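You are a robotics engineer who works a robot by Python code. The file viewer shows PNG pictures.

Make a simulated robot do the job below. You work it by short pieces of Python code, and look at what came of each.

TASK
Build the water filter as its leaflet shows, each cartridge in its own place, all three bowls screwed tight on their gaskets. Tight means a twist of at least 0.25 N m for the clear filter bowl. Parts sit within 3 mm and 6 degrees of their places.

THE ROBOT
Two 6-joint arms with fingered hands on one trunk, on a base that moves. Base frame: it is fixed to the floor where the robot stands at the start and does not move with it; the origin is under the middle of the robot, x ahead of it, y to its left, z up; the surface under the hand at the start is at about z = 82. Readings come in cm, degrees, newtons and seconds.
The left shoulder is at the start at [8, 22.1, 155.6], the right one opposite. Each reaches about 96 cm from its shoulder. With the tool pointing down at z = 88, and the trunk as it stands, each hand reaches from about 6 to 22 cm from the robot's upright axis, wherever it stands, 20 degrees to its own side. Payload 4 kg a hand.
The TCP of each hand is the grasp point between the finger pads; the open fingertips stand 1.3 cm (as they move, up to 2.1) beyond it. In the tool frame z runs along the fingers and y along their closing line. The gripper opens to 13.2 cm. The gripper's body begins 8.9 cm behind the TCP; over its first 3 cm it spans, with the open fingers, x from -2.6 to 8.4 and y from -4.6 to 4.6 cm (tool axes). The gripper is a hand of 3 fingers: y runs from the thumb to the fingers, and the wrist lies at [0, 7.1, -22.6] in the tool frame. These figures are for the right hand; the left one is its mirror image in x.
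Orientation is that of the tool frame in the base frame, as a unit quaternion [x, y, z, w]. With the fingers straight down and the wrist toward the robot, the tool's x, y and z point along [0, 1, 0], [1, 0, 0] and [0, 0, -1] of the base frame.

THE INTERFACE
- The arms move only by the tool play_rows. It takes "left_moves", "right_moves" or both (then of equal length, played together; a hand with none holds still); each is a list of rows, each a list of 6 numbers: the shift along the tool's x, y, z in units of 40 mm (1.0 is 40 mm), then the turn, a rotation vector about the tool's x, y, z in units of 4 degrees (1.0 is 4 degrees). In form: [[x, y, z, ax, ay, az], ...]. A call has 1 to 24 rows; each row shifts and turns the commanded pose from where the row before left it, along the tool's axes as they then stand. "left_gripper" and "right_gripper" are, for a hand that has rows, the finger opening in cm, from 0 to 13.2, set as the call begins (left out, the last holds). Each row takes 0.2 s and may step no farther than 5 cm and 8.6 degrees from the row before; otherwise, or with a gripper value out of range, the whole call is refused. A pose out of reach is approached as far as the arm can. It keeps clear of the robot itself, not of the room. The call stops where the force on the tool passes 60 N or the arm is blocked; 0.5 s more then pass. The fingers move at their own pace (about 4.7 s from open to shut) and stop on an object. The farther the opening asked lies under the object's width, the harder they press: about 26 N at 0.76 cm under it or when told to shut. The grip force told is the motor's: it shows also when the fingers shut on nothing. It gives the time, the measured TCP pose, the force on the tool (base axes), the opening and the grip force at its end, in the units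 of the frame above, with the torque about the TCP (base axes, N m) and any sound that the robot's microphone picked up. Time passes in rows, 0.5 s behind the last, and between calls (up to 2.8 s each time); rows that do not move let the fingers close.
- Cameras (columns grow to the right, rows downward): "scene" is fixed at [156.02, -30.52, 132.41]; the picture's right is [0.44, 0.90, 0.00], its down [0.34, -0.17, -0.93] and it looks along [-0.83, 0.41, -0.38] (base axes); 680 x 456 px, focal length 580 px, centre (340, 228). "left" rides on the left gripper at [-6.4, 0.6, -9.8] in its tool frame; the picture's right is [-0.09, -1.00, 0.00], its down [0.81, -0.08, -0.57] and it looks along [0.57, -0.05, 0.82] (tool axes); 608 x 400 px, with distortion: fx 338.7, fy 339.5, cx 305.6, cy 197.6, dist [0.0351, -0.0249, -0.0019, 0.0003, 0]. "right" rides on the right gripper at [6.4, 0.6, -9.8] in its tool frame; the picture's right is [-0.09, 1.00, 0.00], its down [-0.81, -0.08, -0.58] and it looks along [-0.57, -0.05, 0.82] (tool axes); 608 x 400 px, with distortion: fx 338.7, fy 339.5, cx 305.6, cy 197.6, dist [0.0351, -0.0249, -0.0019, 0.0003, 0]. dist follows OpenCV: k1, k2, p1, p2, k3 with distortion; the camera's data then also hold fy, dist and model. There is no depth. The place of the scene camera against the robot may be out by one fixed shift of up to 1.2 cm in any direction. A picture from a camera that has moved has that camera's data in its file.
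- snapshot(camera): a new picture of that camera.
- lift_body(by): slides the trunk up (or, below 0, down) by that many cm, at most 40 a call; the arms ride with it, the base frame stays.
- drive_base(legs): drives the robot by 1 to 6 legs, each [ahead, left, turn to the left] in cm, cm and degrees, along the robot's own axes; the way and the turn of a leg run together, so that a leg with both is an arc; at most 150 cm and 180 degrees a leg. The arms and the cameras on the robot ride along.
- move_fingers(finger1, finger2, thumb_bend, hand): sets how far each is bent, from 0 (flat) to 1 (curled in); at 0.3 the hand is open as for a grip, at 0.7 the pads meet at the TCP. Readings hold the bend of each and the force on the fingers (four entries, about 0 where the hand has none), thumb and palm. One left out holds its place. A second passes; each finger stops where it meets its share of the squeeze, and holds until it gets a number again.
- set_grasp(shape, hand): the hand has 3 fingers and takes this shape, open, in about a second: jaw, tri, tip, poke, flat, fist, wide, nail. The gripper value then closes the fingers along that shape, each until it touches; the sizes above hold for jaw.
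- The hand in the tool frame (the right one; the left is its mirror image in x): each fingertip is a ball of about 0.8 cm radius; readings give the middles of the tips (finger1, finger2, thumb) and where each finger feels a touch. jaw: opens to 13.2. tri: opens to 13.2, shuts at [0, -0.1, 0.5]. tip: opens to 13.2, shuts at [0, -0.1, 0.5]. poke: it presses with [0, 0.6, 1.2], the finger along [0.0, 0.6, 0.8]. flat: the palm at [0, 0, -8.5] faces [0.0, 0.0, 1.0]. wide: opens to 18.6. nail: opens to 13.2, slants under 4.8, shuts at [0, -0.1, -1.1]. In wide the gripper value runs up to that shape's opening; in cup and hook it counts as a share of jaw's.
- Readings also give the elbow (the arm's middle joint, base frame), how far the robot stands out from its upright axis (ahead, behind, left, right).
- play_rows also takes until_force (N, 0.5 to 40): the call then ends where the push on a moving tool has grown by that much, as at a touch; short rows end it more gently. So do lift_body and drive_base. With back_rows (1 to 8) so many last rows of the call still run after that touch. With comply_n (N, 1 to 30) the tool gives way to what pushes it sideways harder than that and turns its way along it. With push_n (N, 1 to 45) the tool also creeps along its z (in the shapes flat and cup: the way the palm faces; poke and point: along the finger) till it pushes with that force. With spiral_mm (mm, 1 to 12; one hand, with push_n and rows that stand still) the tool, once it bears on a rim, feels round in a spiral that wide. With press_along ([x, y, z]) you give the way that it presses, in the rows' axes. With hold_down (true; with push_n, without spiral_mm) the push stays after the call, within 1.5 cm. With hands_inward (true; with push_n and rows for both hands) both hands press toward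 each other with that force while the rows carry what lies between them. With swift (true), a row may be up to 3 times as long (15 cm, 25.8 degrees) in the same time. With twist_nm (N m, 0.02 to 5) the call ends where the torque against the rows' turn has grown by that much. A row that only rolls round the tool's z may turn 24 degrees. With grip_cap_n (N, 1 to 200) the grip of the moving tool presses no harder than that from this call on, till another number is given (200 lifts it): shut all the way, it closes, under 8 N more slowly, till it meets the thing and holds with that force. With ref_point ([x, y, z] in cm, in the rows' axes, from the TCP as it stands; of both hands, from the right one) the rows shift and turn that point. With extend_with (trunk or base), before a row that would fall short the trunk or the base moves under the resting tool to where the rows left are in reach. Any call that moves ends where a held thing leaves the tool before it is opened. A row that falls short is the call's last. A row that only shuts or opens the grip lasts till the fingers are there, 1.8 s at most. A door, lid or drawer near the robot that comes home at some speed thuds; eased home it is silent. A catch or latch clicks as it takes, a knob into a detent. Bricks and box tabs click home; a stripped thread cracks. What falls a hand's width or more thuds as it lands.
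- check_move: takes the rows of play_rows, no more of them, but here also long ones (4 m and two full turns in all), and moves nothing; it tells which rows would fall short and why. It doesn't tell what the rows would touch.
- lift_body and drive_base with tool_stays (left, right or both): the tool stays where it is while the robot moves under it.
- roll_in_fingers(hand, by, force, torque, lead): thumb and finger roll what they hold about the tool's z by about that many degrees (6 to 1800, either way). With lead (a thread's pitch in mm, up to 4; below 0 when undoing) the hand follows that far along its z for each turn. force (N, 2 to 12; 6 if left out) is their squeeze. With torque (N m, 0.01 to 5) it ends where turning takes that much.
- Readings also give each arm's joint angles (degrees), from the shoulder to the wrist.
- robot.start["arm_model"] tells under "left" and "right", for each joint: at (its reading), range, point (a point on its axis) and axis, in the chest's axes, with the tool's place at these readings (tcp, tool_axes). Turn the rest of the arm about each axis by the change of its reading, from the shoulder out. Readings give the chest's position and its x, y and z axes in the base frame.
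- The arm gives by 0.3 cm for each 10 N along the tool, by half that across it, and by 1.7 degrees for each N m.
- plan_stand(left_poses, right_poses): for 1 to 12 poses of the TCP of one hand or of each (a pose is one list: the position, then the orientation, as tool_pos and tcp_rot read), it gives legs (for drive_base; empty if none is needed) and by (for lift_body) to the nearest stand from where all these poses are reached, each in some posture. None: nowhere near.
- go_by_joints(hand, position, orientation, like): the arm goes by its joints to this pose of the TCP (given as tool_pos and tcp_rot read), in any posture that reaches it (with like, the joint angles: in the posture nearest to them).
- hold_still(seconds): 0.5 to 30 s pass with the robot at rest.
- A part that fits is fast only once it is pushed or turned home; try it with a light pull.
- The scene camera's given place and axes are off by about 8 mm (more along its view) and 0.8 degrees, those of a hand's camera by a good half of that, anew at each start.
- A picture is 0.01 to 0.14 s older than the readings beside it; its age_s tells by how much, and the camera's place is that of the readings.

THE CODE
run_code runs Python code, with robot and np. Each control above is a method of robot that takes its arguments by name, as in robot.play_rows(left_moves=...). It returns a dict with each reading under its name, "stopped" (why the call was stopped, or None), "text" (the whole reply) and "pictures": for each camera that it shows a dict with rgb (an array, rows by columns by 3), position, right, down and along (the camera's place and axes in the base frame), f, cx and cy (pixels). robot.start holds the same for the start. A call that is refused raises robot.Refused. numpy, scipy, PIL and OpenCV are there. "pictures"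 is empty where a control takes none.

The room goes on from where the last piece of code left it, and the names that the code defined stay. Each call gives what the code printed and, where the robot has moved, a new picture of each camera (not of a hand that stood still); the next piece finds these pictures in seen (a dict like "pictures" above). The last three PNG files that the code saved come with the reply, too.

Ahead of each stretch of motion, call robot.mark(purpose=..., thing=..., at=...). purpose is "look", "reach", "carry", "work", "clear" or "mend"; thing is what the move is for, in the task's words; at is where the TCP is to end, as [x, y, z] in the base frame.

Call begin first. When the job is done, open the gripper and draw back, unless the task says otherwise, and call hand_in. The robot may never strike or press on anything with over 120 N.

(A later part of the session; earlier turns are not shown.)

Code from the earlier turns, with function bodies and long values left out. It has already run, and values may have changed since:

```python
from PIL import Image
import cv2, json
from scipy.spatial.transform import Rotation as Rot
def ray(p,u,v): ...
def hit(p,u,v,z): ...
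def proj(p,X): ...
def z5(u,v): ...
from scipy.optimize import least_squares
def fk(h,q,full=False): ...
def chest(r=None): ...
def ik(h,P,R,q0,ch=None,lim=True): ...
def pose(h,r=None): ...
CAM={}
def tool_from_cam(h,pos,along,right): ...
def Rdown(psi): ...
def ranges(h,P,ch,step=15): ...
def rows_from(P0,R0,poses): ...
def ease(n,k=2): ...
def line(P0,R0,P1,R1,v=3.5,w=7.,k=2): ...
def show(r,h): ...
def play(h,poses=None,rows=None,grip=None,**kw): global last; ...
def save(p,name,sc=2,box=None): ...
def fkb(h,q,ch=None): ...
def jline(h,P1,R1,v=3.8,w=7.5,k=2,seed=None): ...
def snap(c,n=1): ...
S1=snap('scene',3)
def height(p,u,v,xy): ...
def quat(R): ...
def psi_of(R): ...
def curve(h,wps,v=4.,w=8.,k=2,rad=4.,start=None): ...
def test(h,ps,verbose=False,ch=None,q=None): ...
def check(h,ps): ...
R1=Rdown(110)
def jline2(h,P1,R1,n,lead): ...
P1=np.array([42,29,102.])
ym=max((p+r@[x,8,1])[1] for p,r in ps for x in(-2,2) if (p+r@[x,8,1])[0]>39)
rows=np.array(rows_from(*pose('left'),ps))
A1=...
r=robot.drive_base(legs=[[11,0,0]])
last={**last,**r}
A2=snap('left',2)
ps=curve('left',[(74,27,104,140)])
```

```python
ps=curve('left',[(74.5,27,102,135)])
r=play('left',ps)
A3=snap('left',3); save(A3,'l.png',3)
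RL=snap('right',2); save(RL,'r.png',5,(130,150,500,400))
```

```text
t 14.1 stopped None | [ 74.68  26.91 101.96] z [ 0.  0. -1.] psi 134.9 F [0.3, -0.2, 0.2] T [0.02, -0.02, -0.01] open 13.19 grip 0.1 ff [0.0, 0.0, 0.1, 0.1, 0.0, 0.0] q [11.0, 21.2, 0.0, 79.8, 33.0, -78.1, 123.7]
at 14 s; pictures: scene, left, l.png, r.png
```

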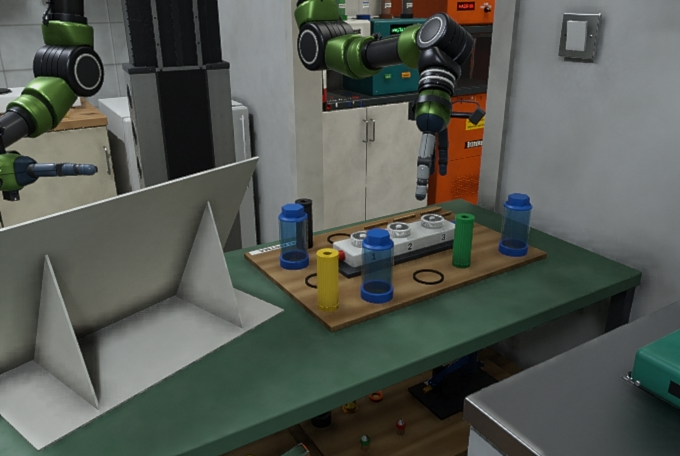

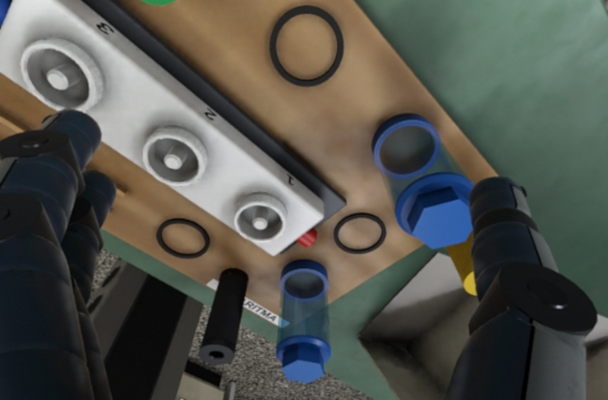

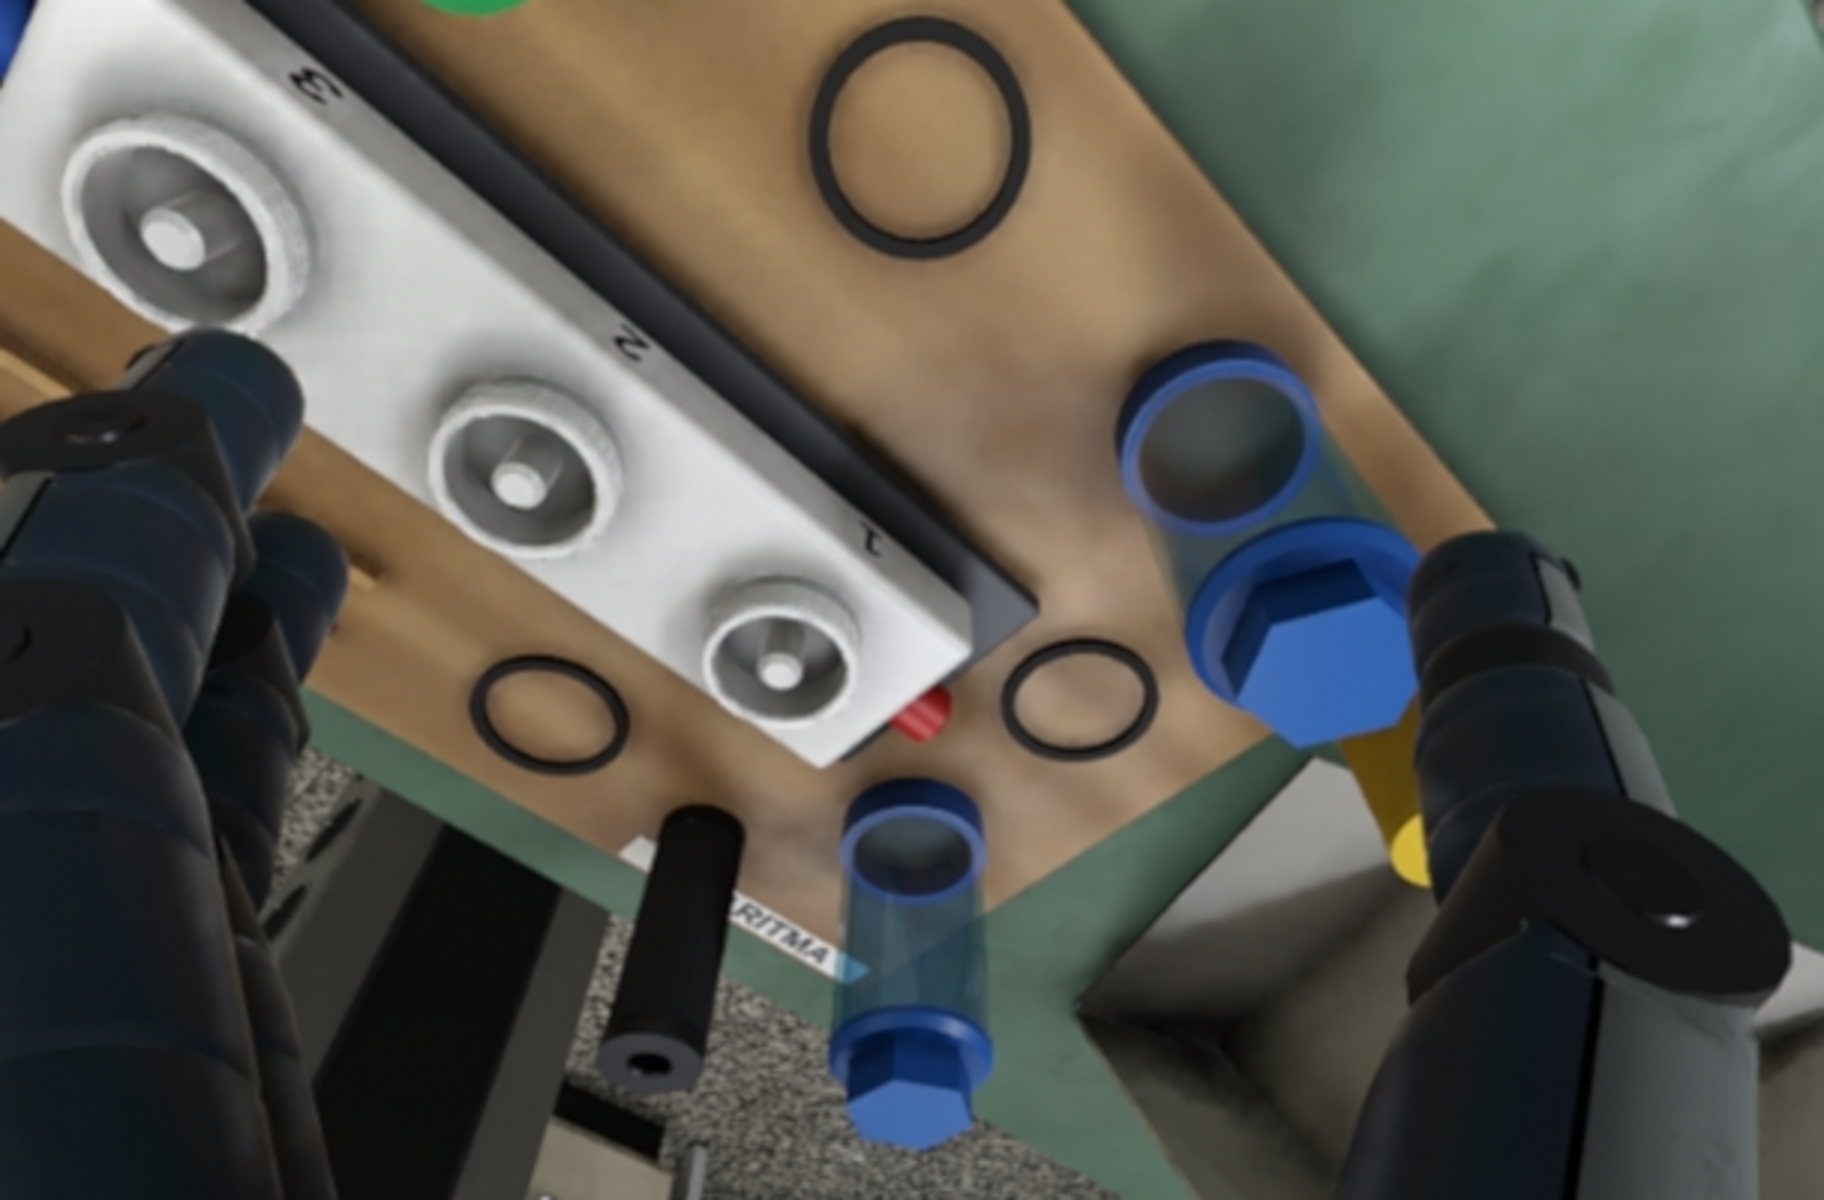

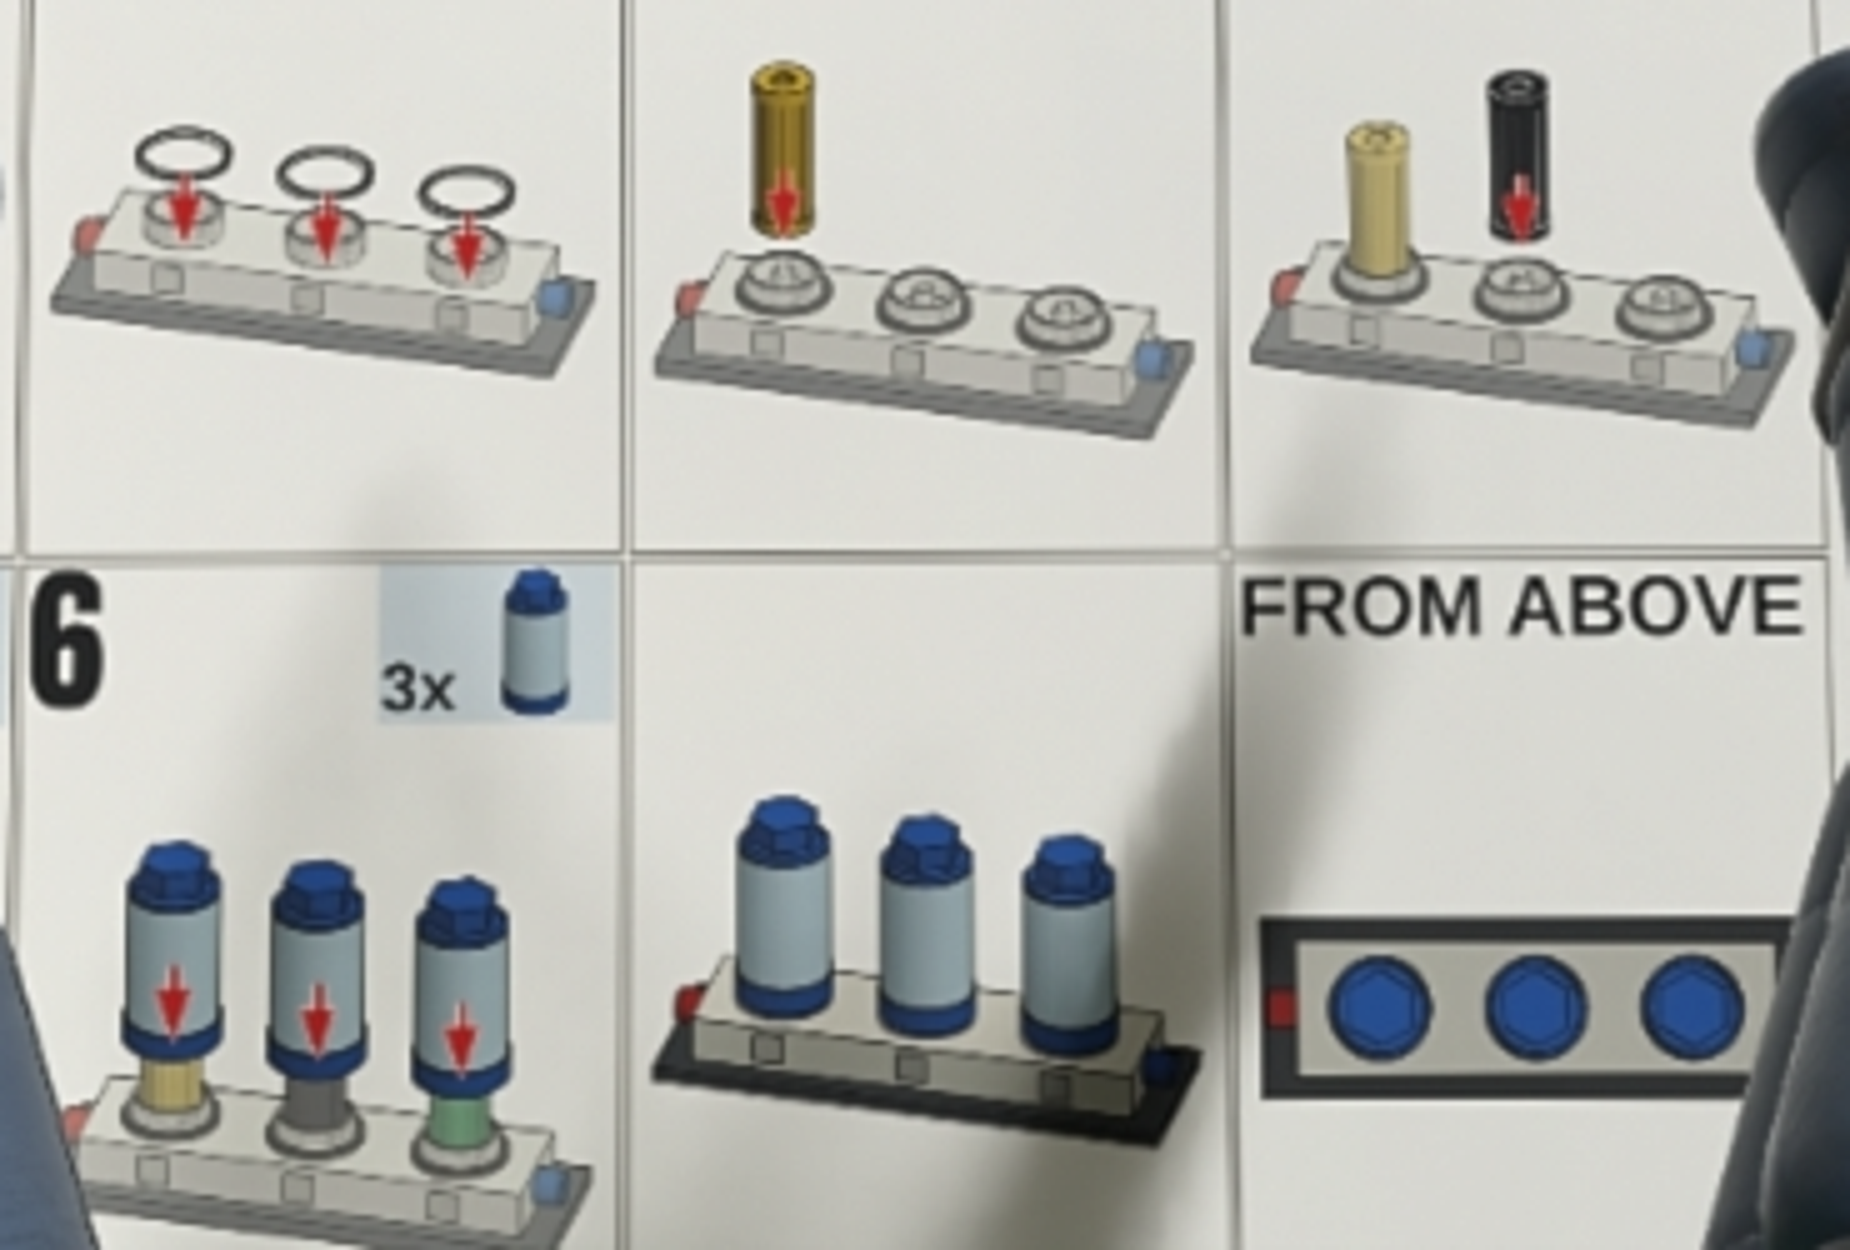

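```python
from scipy.ndimage import map_coordinates, gaussian_filter1d
for p in (A1,A2,A3):
    P,R=p['tool']; Rc=R.T@np.stack([p['right'],p['down'],p['along']],1)
    print(R.T@(p['position']-P),np.degrees(Rot.from_matrix(Rc@CAM['left'][1].T).as_rotvec()))
def rect(p,c,z,half=4,res=60):
    n=int(2*half*res); a=(np.arange(n)+.5)/res-half
    X,Y=np.meshgrid(c[0]+a,c[1]-a)   # x to the right, y up
    uv=proj(p,np.stack([X.ravel(),Y.ravel(),np.full(n*n,z)],1)).astype(np.float32)
    return cv2.remap(p['rgb'],uv[:,0].reshape(n,n),uv[:,1].reshape(n,n),cv2.INTER_CUBIC)
def fitc(p,c,z,r,pol,w=.25,ch=None,arc=(0,360),fix_r=False,it=3):
    g=p['rgb'].astype(float)@np.array(ch if ch is not None else [1/3]*3)
    c=np.array(c[:2],float); th=np.radians(np.arange(arc[0],arc[1],4.)); D=np.stack([np.cos(th),np.sin(th)],1)
    for _ in range(it):
        rr=r+np.linspace(-w,w,41)
        pts=c+D[:,None,:]*rr[None,:,None]
        uv=proj(p,np.c_[pts.reshape(-1,2),np.full(pts.size//2,z)])
        I=map_coordinates(g,[uv[:,1],uv[:,0]],order=3,mode='nearest').reshape(len(th),-1)
        G=pol*gaussian_filter1d(I,2,axis=1,order=1,mode='nearest'); j=G.argmax(1); wt=np.clip(G.max(1),0,None)
        ins=((uv[:,0]>1)&(uv[:,0]<g.shape[1]-2)&(uv[:,1]>1)&(uv[:,1]<g.shape[0]-2)).reshape(len(th),-1).all(1)
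        wt=np.sqrt(np.minimum(wt/np.percentile(wt[ins],60),1))*ins
        E=c+D*rr[j][:,None]
        o=least_squares(lambda x:wt*(np.linalg.norm(E-x[:2],axis=1)-(r if fix_r else x[2])),[*c,r],loss='cauchy',f_scale=.02)
        c=o.x[:2]; r=r if fix_r else o.x[2]; w=max(w*.7,.14)
    return dict(c=np.r_[c,z],r=r,uv=proj(p,np.r_[c,z])[0],ratio=r/(p['position'][2]-z),res=np.median(abs(o.fun[ins])),E=E)
def tile(items,name,half=4,res=50,cols=4):
    ims=[]
    for p,fs in items:
        f=fs[0]; im=rect(p,f['c'],f['c'][2],half,res).copy()
        for g in fs:
            for a in np.radians(np.arange(0,360,8)):
                x=g['c'][0]+g['r']*np.cos(a)-f['c'][0]; y=g['c'][1]+g['r']*np.sin(a)-f['c'][1]
                cv2.circle(im,(int((x+half)*res),int((half-y)*res)),1,(255,0,0),-1)
        ims.append(im)
    while len(ims)%cols and len(ims)>cols: ims.append(ims[0]*0)
    Image.fromarray(np.vstack([np.hstack(ims[i:i+cols]) for i in range(0,len(ims),cols)])).save(name)
OBS=[]; items=[]
def add(p,n,uv,z,r,pol,**k):
    c=hit(p,*uv,z) if uv is not None else k.pop('c')
    f=fitc(p,c,z,r,pol,**k); print(n,f['c'],'r %.3f res %.3f'%(f['r'],f['res']),f['uv'])
    OBS[:]=[o for o in OBS if not(o[0] is p and o[1]==n)]+[(p,n,f['uv'],f['ratio'])]; items.append((p,[f])); return f
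add(A3,'g1',(306.5,47),83.4,2.85,1,w=.35);add(A3,'g2',(360,233),83.4,2.85,1,w=.35);add(A3,'g3',(183,238),83.4,2.85,1,w=.35);add(A2,'g3',(386,109),83.4,2.85,1,w=.35)
add(A3,'n1',(259,221),88.6,1.9,1,w=.35);add(A3,'n2',(172,161),88.6,1.9,1,w=.35);add(A3,'n3',(58,79),88.6,1.9,1,w=.35)
add(S1,'g1',z5(992,533),83.4,2.85,1,w=.4);add(S1,'n2',(398.3,226.3),88.6,1.9,1,w=.4);add(S1,'n3',(432,218),88.6,1.9,1,w=.4)
tile(items,'t.png')
for p,n in((A3,0),(A3,1),(A3,2),(A2,3)):
    f=fitc(p,items[n][1][0]['c'],83.4,2.35,-1); print(f['c'],f['r'])
```

```text
[-6.33  0.57 -9.72] [ 0.13 -0.24 -0.06]
[-6.32  0.47 -9.99] [-0.08 -0.09  0.02]
[-6.41  0.52 -9.91] [-0.1  -0.04 -0.01]
g1 [75.1  27.32 83.4 ] r 2.900 res 0.008 [306.16  48.35]
g2 [67.44  8.83 83.4 ] r 2.982 res 0.035 [359.38 233.88]
g3 [51.78 20.84 83.4 ] r 2.984 res 0.035 [183.02 238.94]
g3 [51.46 20.86 83.4 ] r 2.950 res 0.017 [385.19 110.66]
n1 [63.46 19.76 88.6 ] r 1.948 res 0.016 [259.57 222.66]
n2 [62.61 28.51 88.6 ] r 1.923 res 0.008 [172.83 160.73]
n3 [61.75 37.22 88.6 ] r 1.919 res 0.008 [58.07 78.99]
g1 [76.24 27.03 83.4 ] r 3.063 res 0.084 [427.86 276.2 ]
n2 [63.39 28.26 88.6 ] r 1.836 res 0.040 [398.37 226.25]
n3 [62.48 37.1  88.6 ] r 1.860 res 0.054 [432.1  217.87]
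[75.12 27.35 83.4 ] 2.3674328011674572
[67.45  8.87 83.4 ] 2.3265285185604188
[51.8  20.86 83.4 ] 2.2858112299177193
[51.47 20.89 83.4 ] 2.361085252175801
at 14 s; pictures: t.png
```

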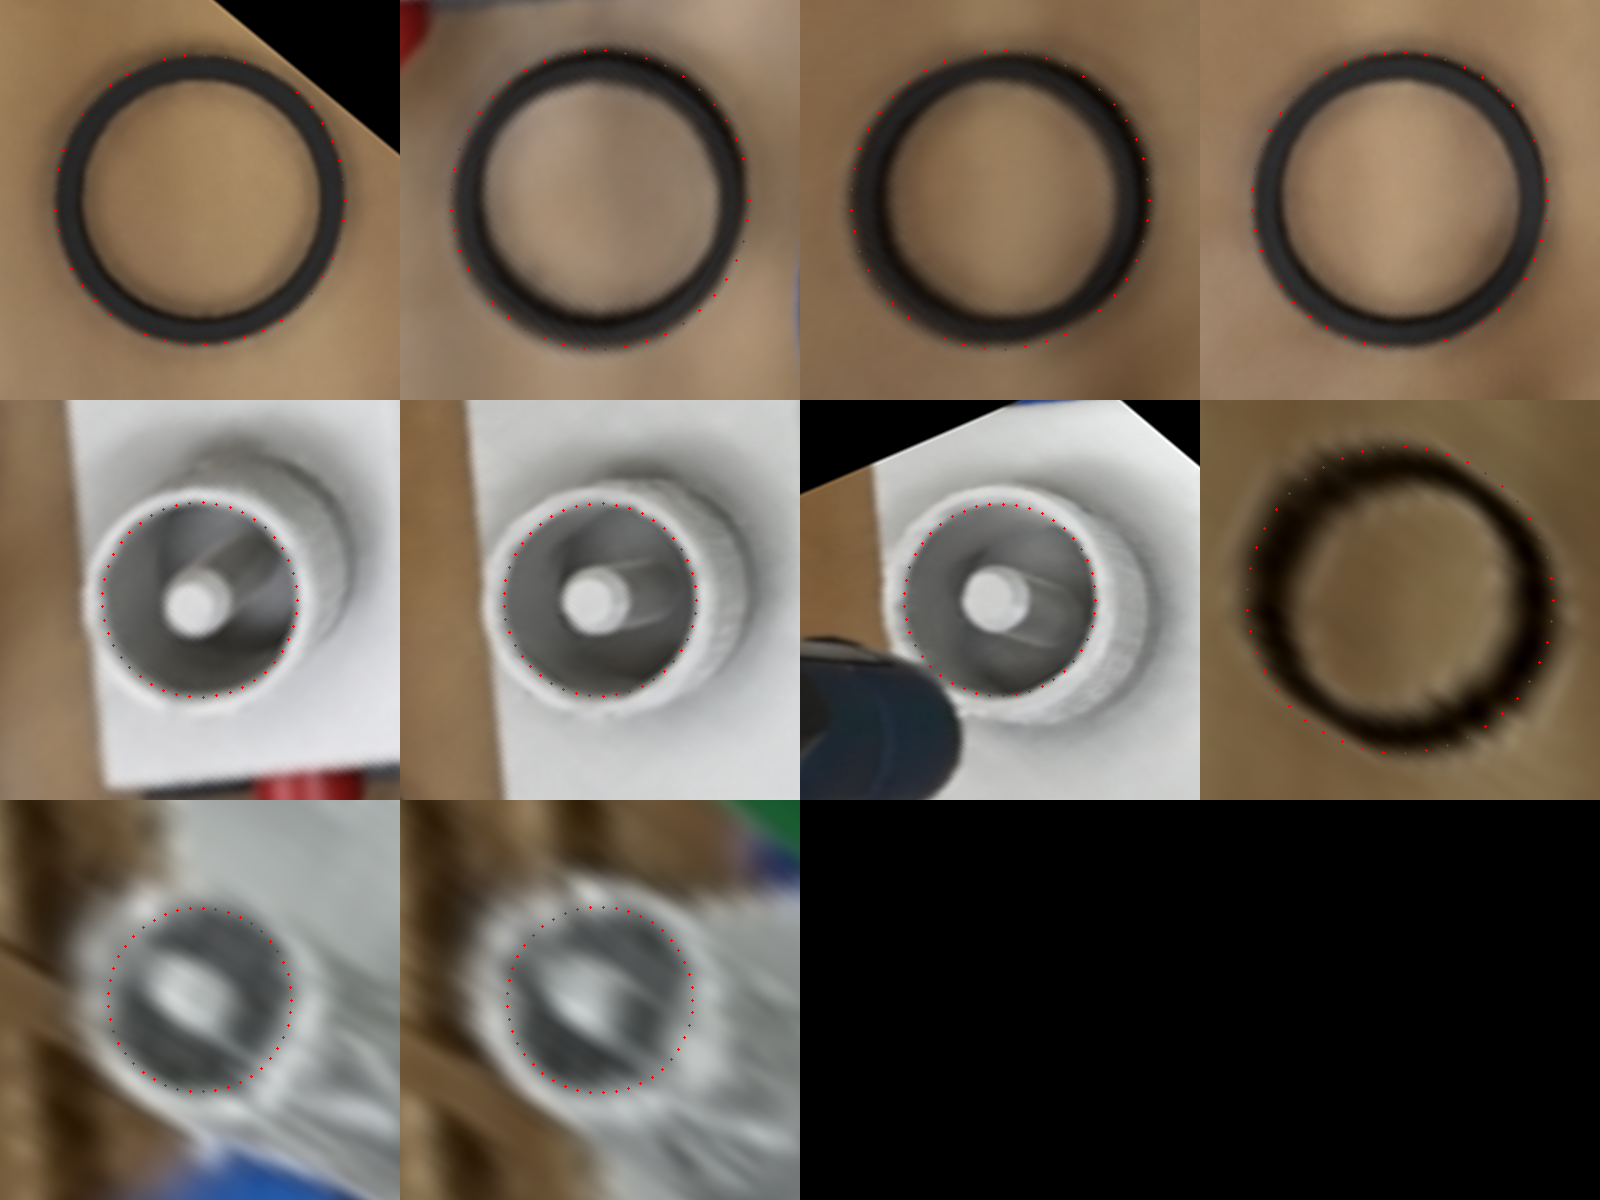

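```python
MP=np.array([-6.38,.52,-9.88]); MR=Rot.from_rotvec(np.radians([-.01,-.09,-.01])).as_matrix()@Rot.from_matrix(CAM['left'][1]).as_matrix()
def toolcam(p,mp=None,mr=None):
    q=dict(p); mp=MP if mp is None else mp; mr=MR if mr is None else mr
    q.update(position=mp,right=mr[:,0],down=mr[:,1],along=mr[:,2]); return q
def sph(p,c,r,n=60):
    d=np.array(c)-p['position']; L=np.linalg.norm(d); d/=L
    a=np.cross(p['down'],d); a/=np.linalg.norm(a); b=np.cross(d,a); th=np.linspace(0,2*np.pi,n,endpoint=False)
    return proj(p,p['position']+d*np.sqrt(L*L-r*r)+r*(np.outer(np.cos(th),a)+np.outer(np.sin(th),b)))
def over(p,sets,name,sc=3,box=None):
    box=box or (0,0,p['rgb'].shape[1],p['rgb'].shape[0])
    im=cv2.resize(p['rgb'][box[1]:box[3],box[0]:box[2]],None,fx=sc,fy=sc,interpolation=cv2.INTER_CUBIC)
    for i,uv in enumerate(sets):
        for u,v in uv:
            if abs(u)<5e3 and abs(v)<5e3: cv2.circle(im,(int(round((u-box[0]+.5)*sc-.5)),int(round((v-box[1]+.5)*sc-.5))),1,[(255,0,0),(0,255,0),(255,0,255),(255,255,0)][i%4],-1)
    Image.fromarray(im).save(name)
A3['tips']=last['left_fingertips']; print(A3['tips'])
over(A3,[sph(toolcam(A3),c,.8) for c in ([-1.2,7.4,.5],[1.2,7.4,.5],[0,-7.5,.4])],'l.png')
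```

```text
[[-1.26, 7.31, 0.55], [1.16, 7.41, 0.53], [0.0, -7.52, 0.42]]
at 14 s; pictures: l.png
```

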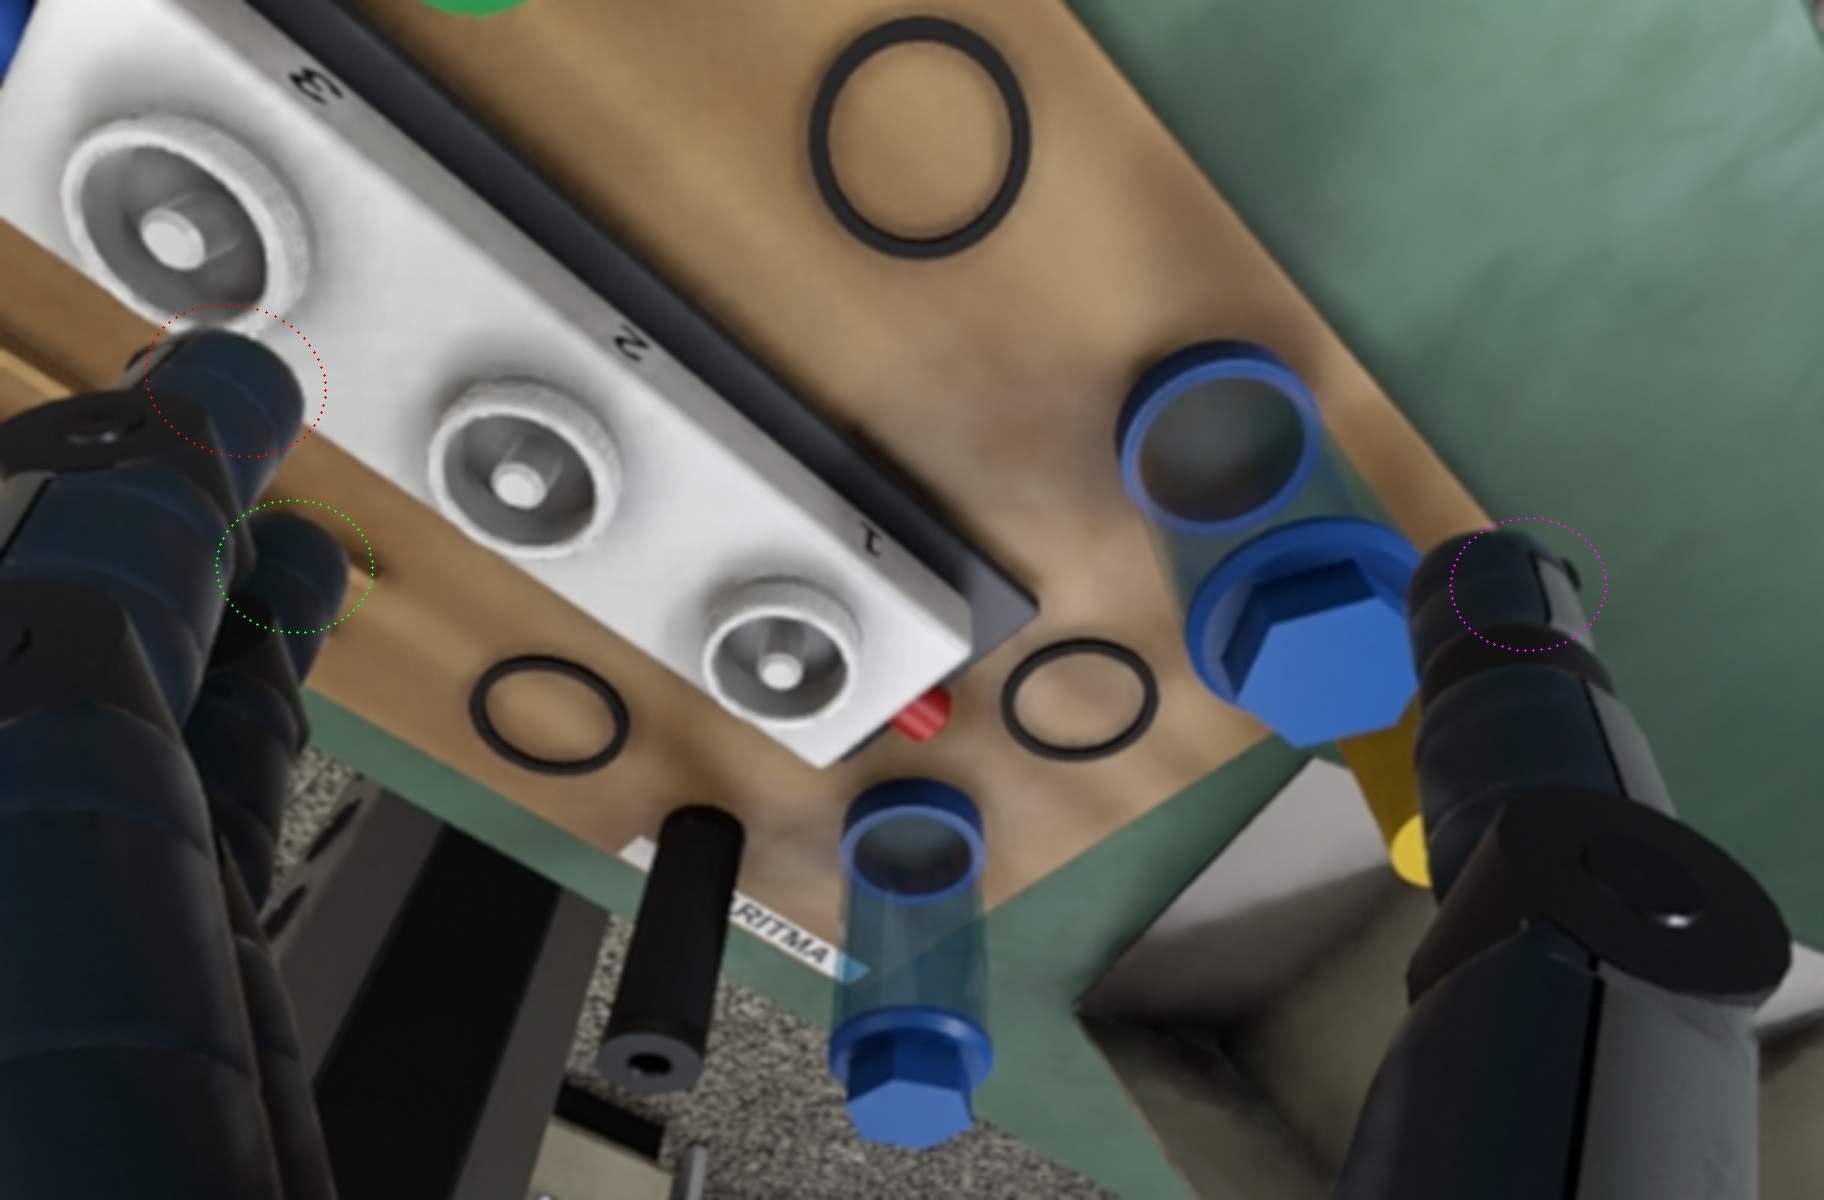

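```python
_snap=snap
def snap(c,n=1):
    p=_snap(c,n)
    if c=='left': p['tips']=last['left_fingertips']; p['q']=last['left_joint angles']; p['chest']=chest()
    return p
ps=curve('left',[(75.45,27.15,98,145),(75.45,27.15,88,145)],v=1.7,w=4,rad=3)
test('left',ps+[(np.array([75.45,27.15,85]),Rdown(145))])
if check('left',ps):
    robot.mark(purpose='reach',thing='gasket',at=[75.45,27.15,85.2])
    r=play('left',ps,grip=6.8); print(r['left_fingertips'],r['chest position'])
    A4=snap('left',3)
    over(A4,[sph(toolcam(A4),c,.8) for c in A4['tips']],'l.png')
```

```text
12 rows, worst 0.0 end q [ 10.33  30.02   0.    35.69  41.77 -43.39 109.26]
every row is in reach
t 16.8 stopped None | [75.3  27.12 88.22] z [-0.  0. -1.] psi 145.0 F [-0.5, -0.1, 1.4] T [0.02, 0.01, -0.03] open 6.71 grip 0.1 ff [0.1, 0.1, 0.1, 0.0, 0.0, 0.1] q [10.3, 24.7, 0.0, 50.9, 35.9, -51.1, 117.8]
[[-1.2, 4.23, 0.41], [1.21, 4.26, 0.54], [-0.01, -4.33, 0.48]] [11.21, -0.11, 155.61]
at 17 s; pictures: scene, left, l.png
```

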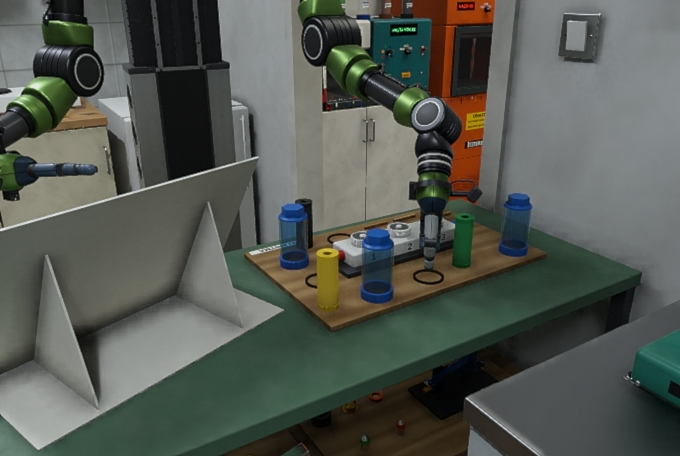

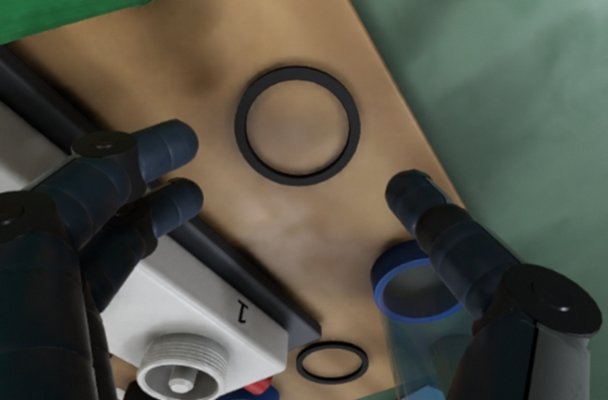

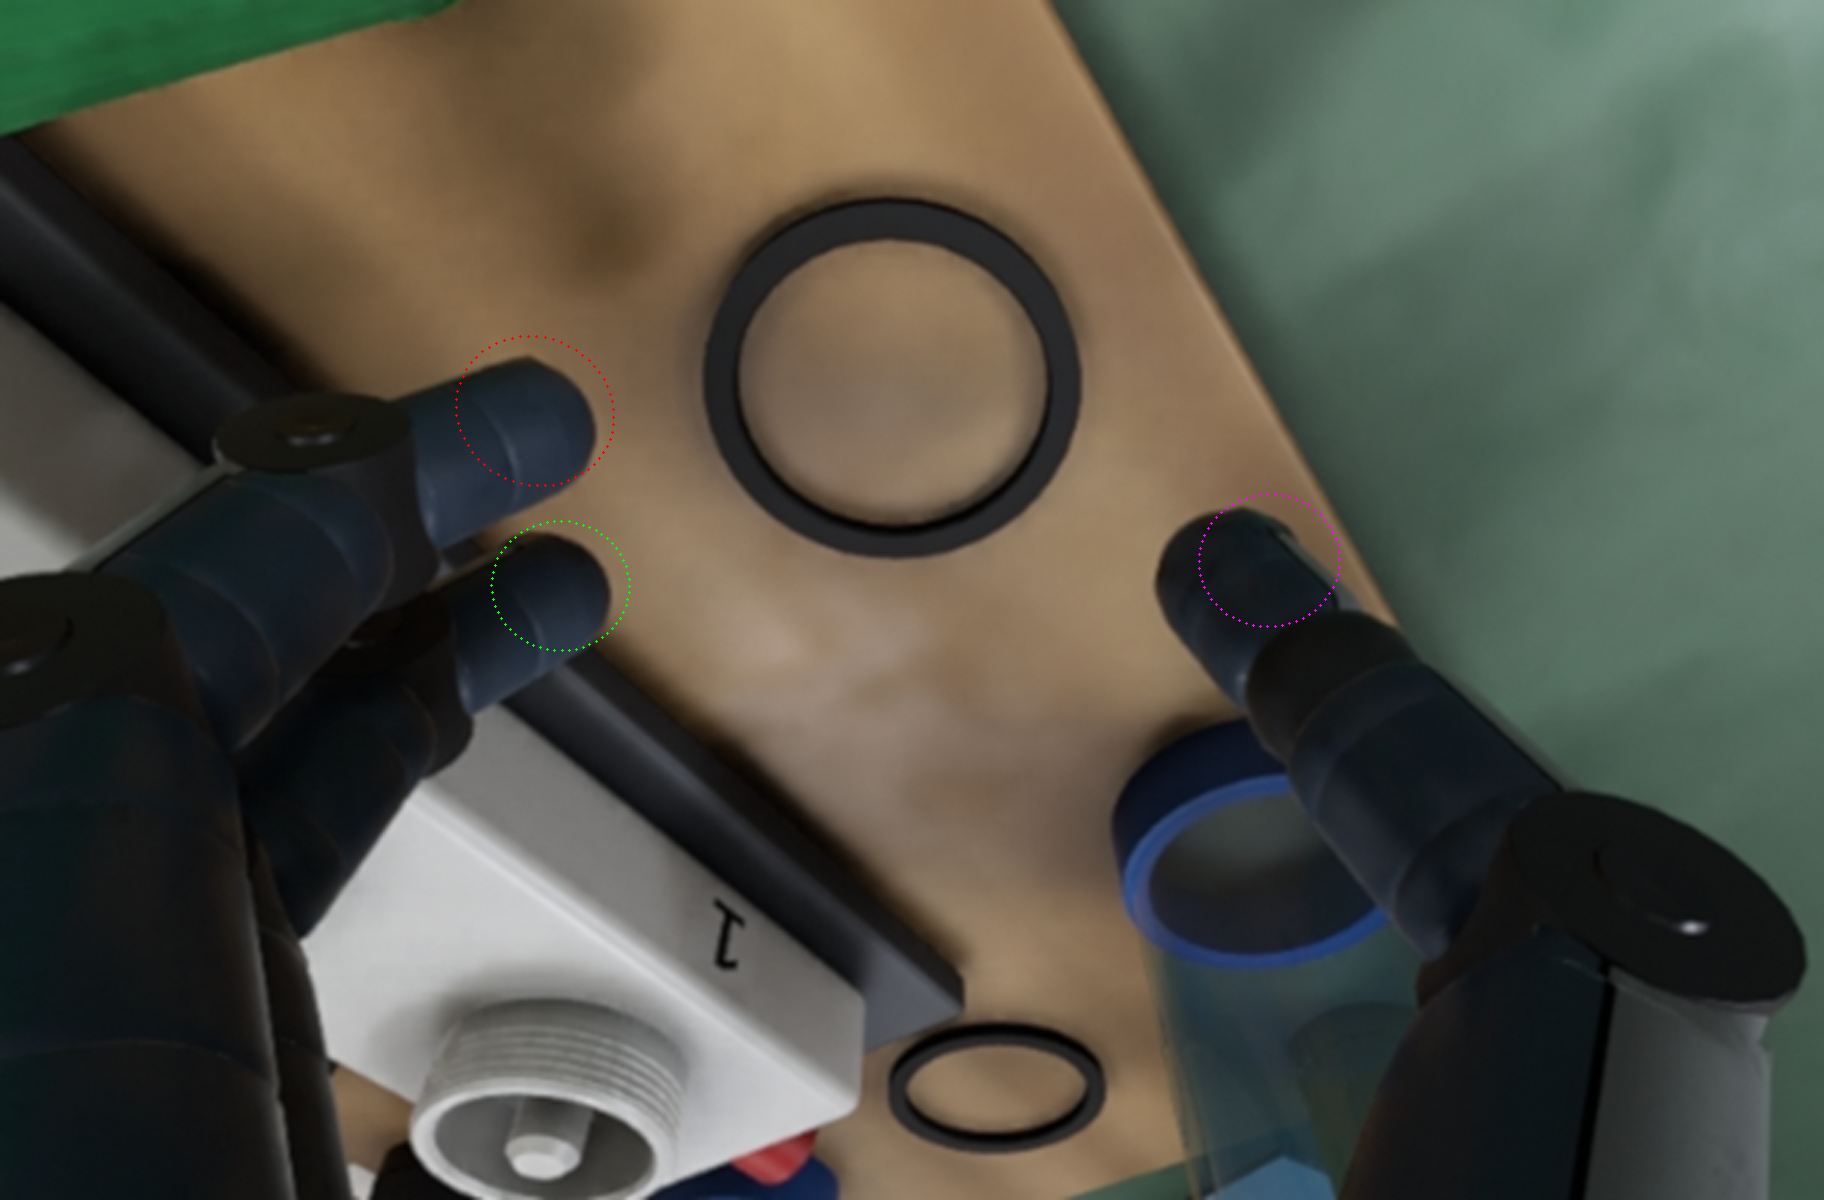

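```python
A3['tips']=[[-1.2,7.38,.5],[1.2,7.4,.5],[0,-7.5,.4]]
SIL=[]
def u3(pts,sc=3): return [((u+.5)/sc-.5,(v+.5)/sc-.5) for u,v in pts]
for c,rr,pts in [([-1.2,4.22,.48],.8,[(530,357),(570,381),(596,430),(580,475)]),([1.2,4.22,.5],.8,[(545,534),(590,552),(610,595),(595,635)]),([0,-4.31,.42],.9,[(1240,507),(1185,527),(1156,580),(1170,625)]),
  (A3['tips'][0],.8,[(210,327),(270,350),(303,405)]),(A3['tips'][1],.8,[(290,512),(335,537),(349,570)]),(A3['tips'][2],.9,[(1490,532),(1435,552),(1408,600)])]:
    for uv in u3(pts):
        d=ray(toolcam(A3,np.zeros(3),np.eye(3)),*uv)[1]; SIL.append((np.array(c),rr,d))
items=[]
add(A4,'g1',(297,126),83.3,2.88,1,w=.3);add(A4,'g2',(332,362),83.3,2.95,1,w=.4);add(A4,'n1',(181,383),88.6,1.92,1,w=.3)
tile(items,'t.png')
def addp(p,n,uv): OBS[:]=[o for o in OBS if not(o[0] is p and o[1]==n)]+[(p,n,np.array(uv,float),None)]
def z9(u,v): return 300+(u+.5)/9-.5,200+(v+.5)/9-.5
addp(A3,'hc1',u3([(971,651)])[0]);addp(A4,'hc1',u3([(857,1107)])[0]);addp(S1,'hc1',z9(478,500))
addp(A3,'hc2',u3([(822,768)])[0]);addp(S1,'hc2',z9(297,385));addp(A2,'hc2',(540,55))
addp(A3,'blkT',u3([(649,1063)])[0]);addp(S1,'blkT',z5(369,153))
addp(A3,'AT',u3([(909,1112)])[0]);addp(S1,'AT',z5(313,184))
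addp(S1,'g3',z5(555,343));addp(S1,'g2',z5(453,552));addp(S1,'n1',z9(563,326))
def toolmeas(p):
    P,R=p['tool']; Rc=Rot.from_matrix(np.stack([p['right'],p['down'],p['along']],1)).as_matrix()@MR.T
    Rm=Rot.from_matrix(np.array([R,Rc])).mean().as_matrix()
    return (P+p['position']-Rm@MP)/2,Rm
MNT=np.zeros(6); SCN=np.zeros(6); LM={}; DV={}
def mount(m=None):
    m=MNT if m is None else m; return MP+m[:3],Rot.from_rotvec(np.radians(m[3:])).as_matrix()@MR
def cal(p,m=None,d=None,sc=None):
    if 'dist' not in p:
        sc=SCN if sc is None else sc
        return toolcam(p,p['position']+sc[:3],Rot.from_rotvec(np.radians(sc[3:])).as_matrix()@np.stack([p['right'],p['down'],p['along']],1))
    if 'tm' not in p: p['tm']=toolmeas(p)
    P,R=p['tm']; mp,mr=mount(m); d=DV.get(id(p),np.zeros(6)) if d is None else d
    P=P+d[:3]; R=Rot.from_rotvec(np.radians(d[3:])).as_matrix()@R
    q=toolcam(p,P+R@mp,R@mr); q['T']=(P,R); return q
EXTRA=[]
def BA(verbose=True):
    global MNT,SCN
    names=sorted({o[1] for o in OBS}); views=list({id(o[0]):o[0] for o in OBS if 'dist' in o[0]}.values())
    for p,n,uv,_ in OBS:
        if n not in LM: LM[n]=hit(cal(p),*uv,87)
    x0=np.r_[MNT,SCN,np.concatenate([DV.get(id(v),np.zeros(6)) for v in views]),np.concatenate([LM[n] for n in names])]
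    k=12+6*len(views)
    def f(x,det=False):
        L=dict(zip(names,x[k:].reshape(-1,3))); D=x[12:k].reshape(-1,6)
        C={id(v):cal(v,x[:6],d) for v,d in zip(views,D)}; cs=cal(S1,sc=x[6:12])
        res=[x[:3]/.3,x[3:6]/.3,x[6:9]/.9,x[9:12]/.55,(D/np.array([.07]*3+[.08]*3)).ravel()]
        mp,mr=mount(x[:6])
        e=np.array([np.linalg.norm(np.cross(c-mp,mr@d))-rr for c,rr,d in SIL]); res.append(e/.08)
        if det: print('sil',e)
        for p,n,uv,_ in OBS:
            e=proj(C.get(id(p),cs),L[n])[0]-uv; res.append(e/(.4 if _ is not None else .8))
            if det and np.abs(e).max()>1: print('  res',n,[i for i,v in enumerate(views) if v is p],e)
        res.append([(L['g1'][2]-L['g2'][2])/.02,(L['g1'][2]-L['g3'][2])/.02,(L['n1'][2]-L['n3'][2])/.02]); res.append((L['n1']+L['n3']-2*L['n2'])/.02)
        for fn in EXTRA: res.append(np.atleast_1d(fn(L)))
        return np.concatenate(res)
    o=least_squares(f,x0,loss='soft_l1',f_scale=2); x=o.x; MNT=x[:6]; SCN=x[6:12]
    for v,d in zip(views,x[12:k].reshape(-1,6)): DV[id(v)]=d
    LM.update(zip(names,x[k:].reshape(-1,3)))
    print('mount',MNT,'scene',SCN)
    if verbose:
        f(x,True); print(x[12:k].reshape(-1,6))
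    print({n:[round(float(a),2) for a in LM[n]] for n in names})
BA(); print(cal(A4)['T'][0])
```

```text
g1 [75.03 27.38 83.3 ] r 2.746 res 0.043 [296.08 127.01]
g2 [67.34  8.77 83.3 ] r 2.880 res 0.022 [331.4  361.21]
n1 [63.22 19.53 88.6 ] r 1.914 res 0.024 [180.72 382.82]
mount [-0.28 -0.32 -0.03 -0.21 -0.04 -0.21] scene [-0.48  0.18 -0.06 -0.05  0.11 -0.04]
sil [-0.01 -0.01  0.05  0.04  0.04  0.05  0.02 -0.03  0.01 -0.    0.03  0.03 -0.04 -0.06 -0.04  0.05  0.01 -0.03 -0.02 -0.02  0.  ]
[[-0.04  0.02  0.09  0.03  0.05  0.02]
 [ 0.03  0.   -0.01  0.   -0.01  0.01]
 [ 0.01 -0.03 -0.07 -0.02 -0.04 -0.03]]
{'AT': [58.57, 7.32, 94.92], 'blkT': [51.6, 12.55, 93.11], 'g1': [75.41, 27.38, 83.24], 'g2': [67.77, 8.73, 83.24], 'g3': [51.9, 20.71, 83.24], 'hc1': [67.84, 15.55, 87.03], 'hc2': [60.66, 14.67, 86.87], 'n1': [63.88, 19.72, 88.73], 'n2': [62.97, 28.47, 88.73], 'n3': [62.06, 37.21, 88.73]}
[75.33 27.13 88.12]
at 17 s; pictures: t.png
```

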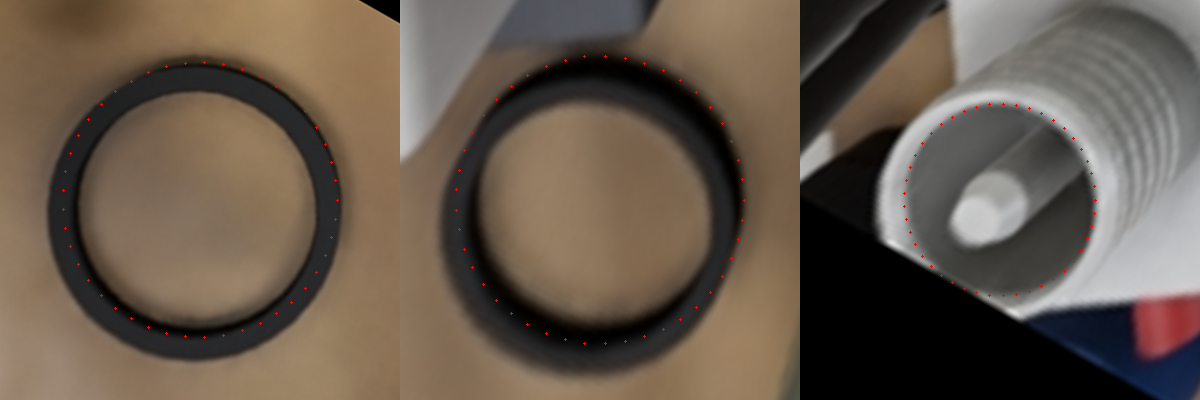

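```python
def ringfit(p,c,z,ro=2.88,h=.4,w=.45):
    # outer silhouette of an upright short cylinder, centre at mid height z
    g=p['rgb'].astype(float).mean(2); c=np.array(c[:2],float); th=np.radians(np.arange(0,360,4.)); D=np.stack([np.cos(th),np.sin(th)],1); o=p['position']
    def model(c,ro,h): return ro+abs(((c+D*ro-o[:2])*D).sum(1))/(o[2]-z)*h/2
    for _ in range(4):
        rr=model(c,ro,h)[:,None]+np.linspace(-w,w,61)[None]
        pts=c+D[:,None,:]*rr[:,:,None]; uv=proj(p,np.c_[pts.reshape(-1,2),np.full(pts.size//2,z)])
        I=map_coordinates(g,[uv[:,1],uv[:,0]],order=3,mode='nearest').reshape(len(th),-1)
        G=gaussian_filter1d(I,2,axis=1,order=1,mode='nearest'); j=G.argmax(1); wt=(G.max(1)>.5*np.percentile(G.max(1),70))*1.
        E=c+D*rr[np.arange(len(th)),j][:,None]
        s_=least_squares(lambda x:np.r_[wt*(np.linalg.norm(E-x[:2],axis=1)-model(x[:2],x[2],x[3])),(x[3]-.4)*.02],[*c,ro,h],loss='cauchy',f_scale=.02)
        c,ro,h=s_.x[:2],s_.x[2],s_.x[3]; w=max(w*.7,.2)
    return dict(c=np.r_[c,z],r=ro,h=h,uv=proj(p,np.r_[c,z])[0],res=np.median(abs(s_.fun)))
def addg(p,n,c=None):
    c=LM[n] if c is None else c
    f=ringfit(cal(p),c,c[2]); print(n,f['c'],'r %.3f h %.2f res %.3f'%(f['r'],f['h'],f['res']))
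    OBS[:]=[o for o in OBS if not(o[0] is p and o[1]==n)]+[(p,n,f['uv'],1)]; return f
for p,n in((A4,'g1'),(A4,'g2'),(A3,'g1'),(A3,'g2'),(A3,'g3'),(A2,'g3'),(S1,'g1')): addg(p,n)
EXTRA.append(lambda L:(L['hc1'][2]-L['hc2'][2])/.04)
BA(); print(cal(A4)['T'][0])
for n in('n1','n2','n3'):
    print(fitc(cal(A3),LM[n],LM[n][2],1.92,1)['r'])
```

```text
g1 [75.34 27.17 83.24] r 2.911 h 0.35 res 0.000
g2 [67.64  8.47 83.24] r 2.879 h 0.39 res 0.007
g1 [75.43 27.36 83.24] r 2.894 h 0.43 res 0.006
g2 [67.78  8.72 83.24] r 2.891 h 0.33 res 0.007
g3 [51.9  20.71 83.24] r 2.885 h 0.34 res 0.007
g3 [51.9  20.74 83.24] r 2.891 h 0.38 res 0.007
g1 [75.38 27.47 83.24] r 2.843 h 0.37 res 0.014
mount [-0.31 -0.32 -0.02 -0.16  0.1  -0.15] scene [-0.78  0.22  0.11 -0.2   0.05 -0.09]
sil [ 0.   -0.    0.05  0.03  0.04  0.05  0.02 -0.04  0.01 -0.01  0.03  0.03 -0.03 -0.05 -0.04  0.05  0.02 -0.03 -0.03 -0.03 -0.  ]
[[-0.08 -0.02  0.08 -0.01  0.04 -0.01]
 [ 0.04  0.04 -0.08  0.02 -0.02 -0.  ]
 [ 0.03 -0.02 -0.   -0.01 -0.01  0.01]]
{'AT': [58.49, 7.28, 94.99], 'blkT': [51.51, 12.51, 93.16], 'g1': [75.39, 27.28, 83.34], 'g2': [67.71, 8.65, 83.34], 'g3': [51.89, 20.69, 83.34], 'hc1': [67.74, 15.44, 86.95], 'hc2': [60.62, 14.63, 86.95], 'n1': [63.73, 19.64, 88.64], 'n2': [62.85, 28.4, 88.64], 'n3': [61.97, 37.17, 88.64]}
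[75.36 27.2  88.1 ]
1.955007647152258
1.93342413863469
1.9284976263837084
at 17 s; pictures: none, as the robot has not moved
```

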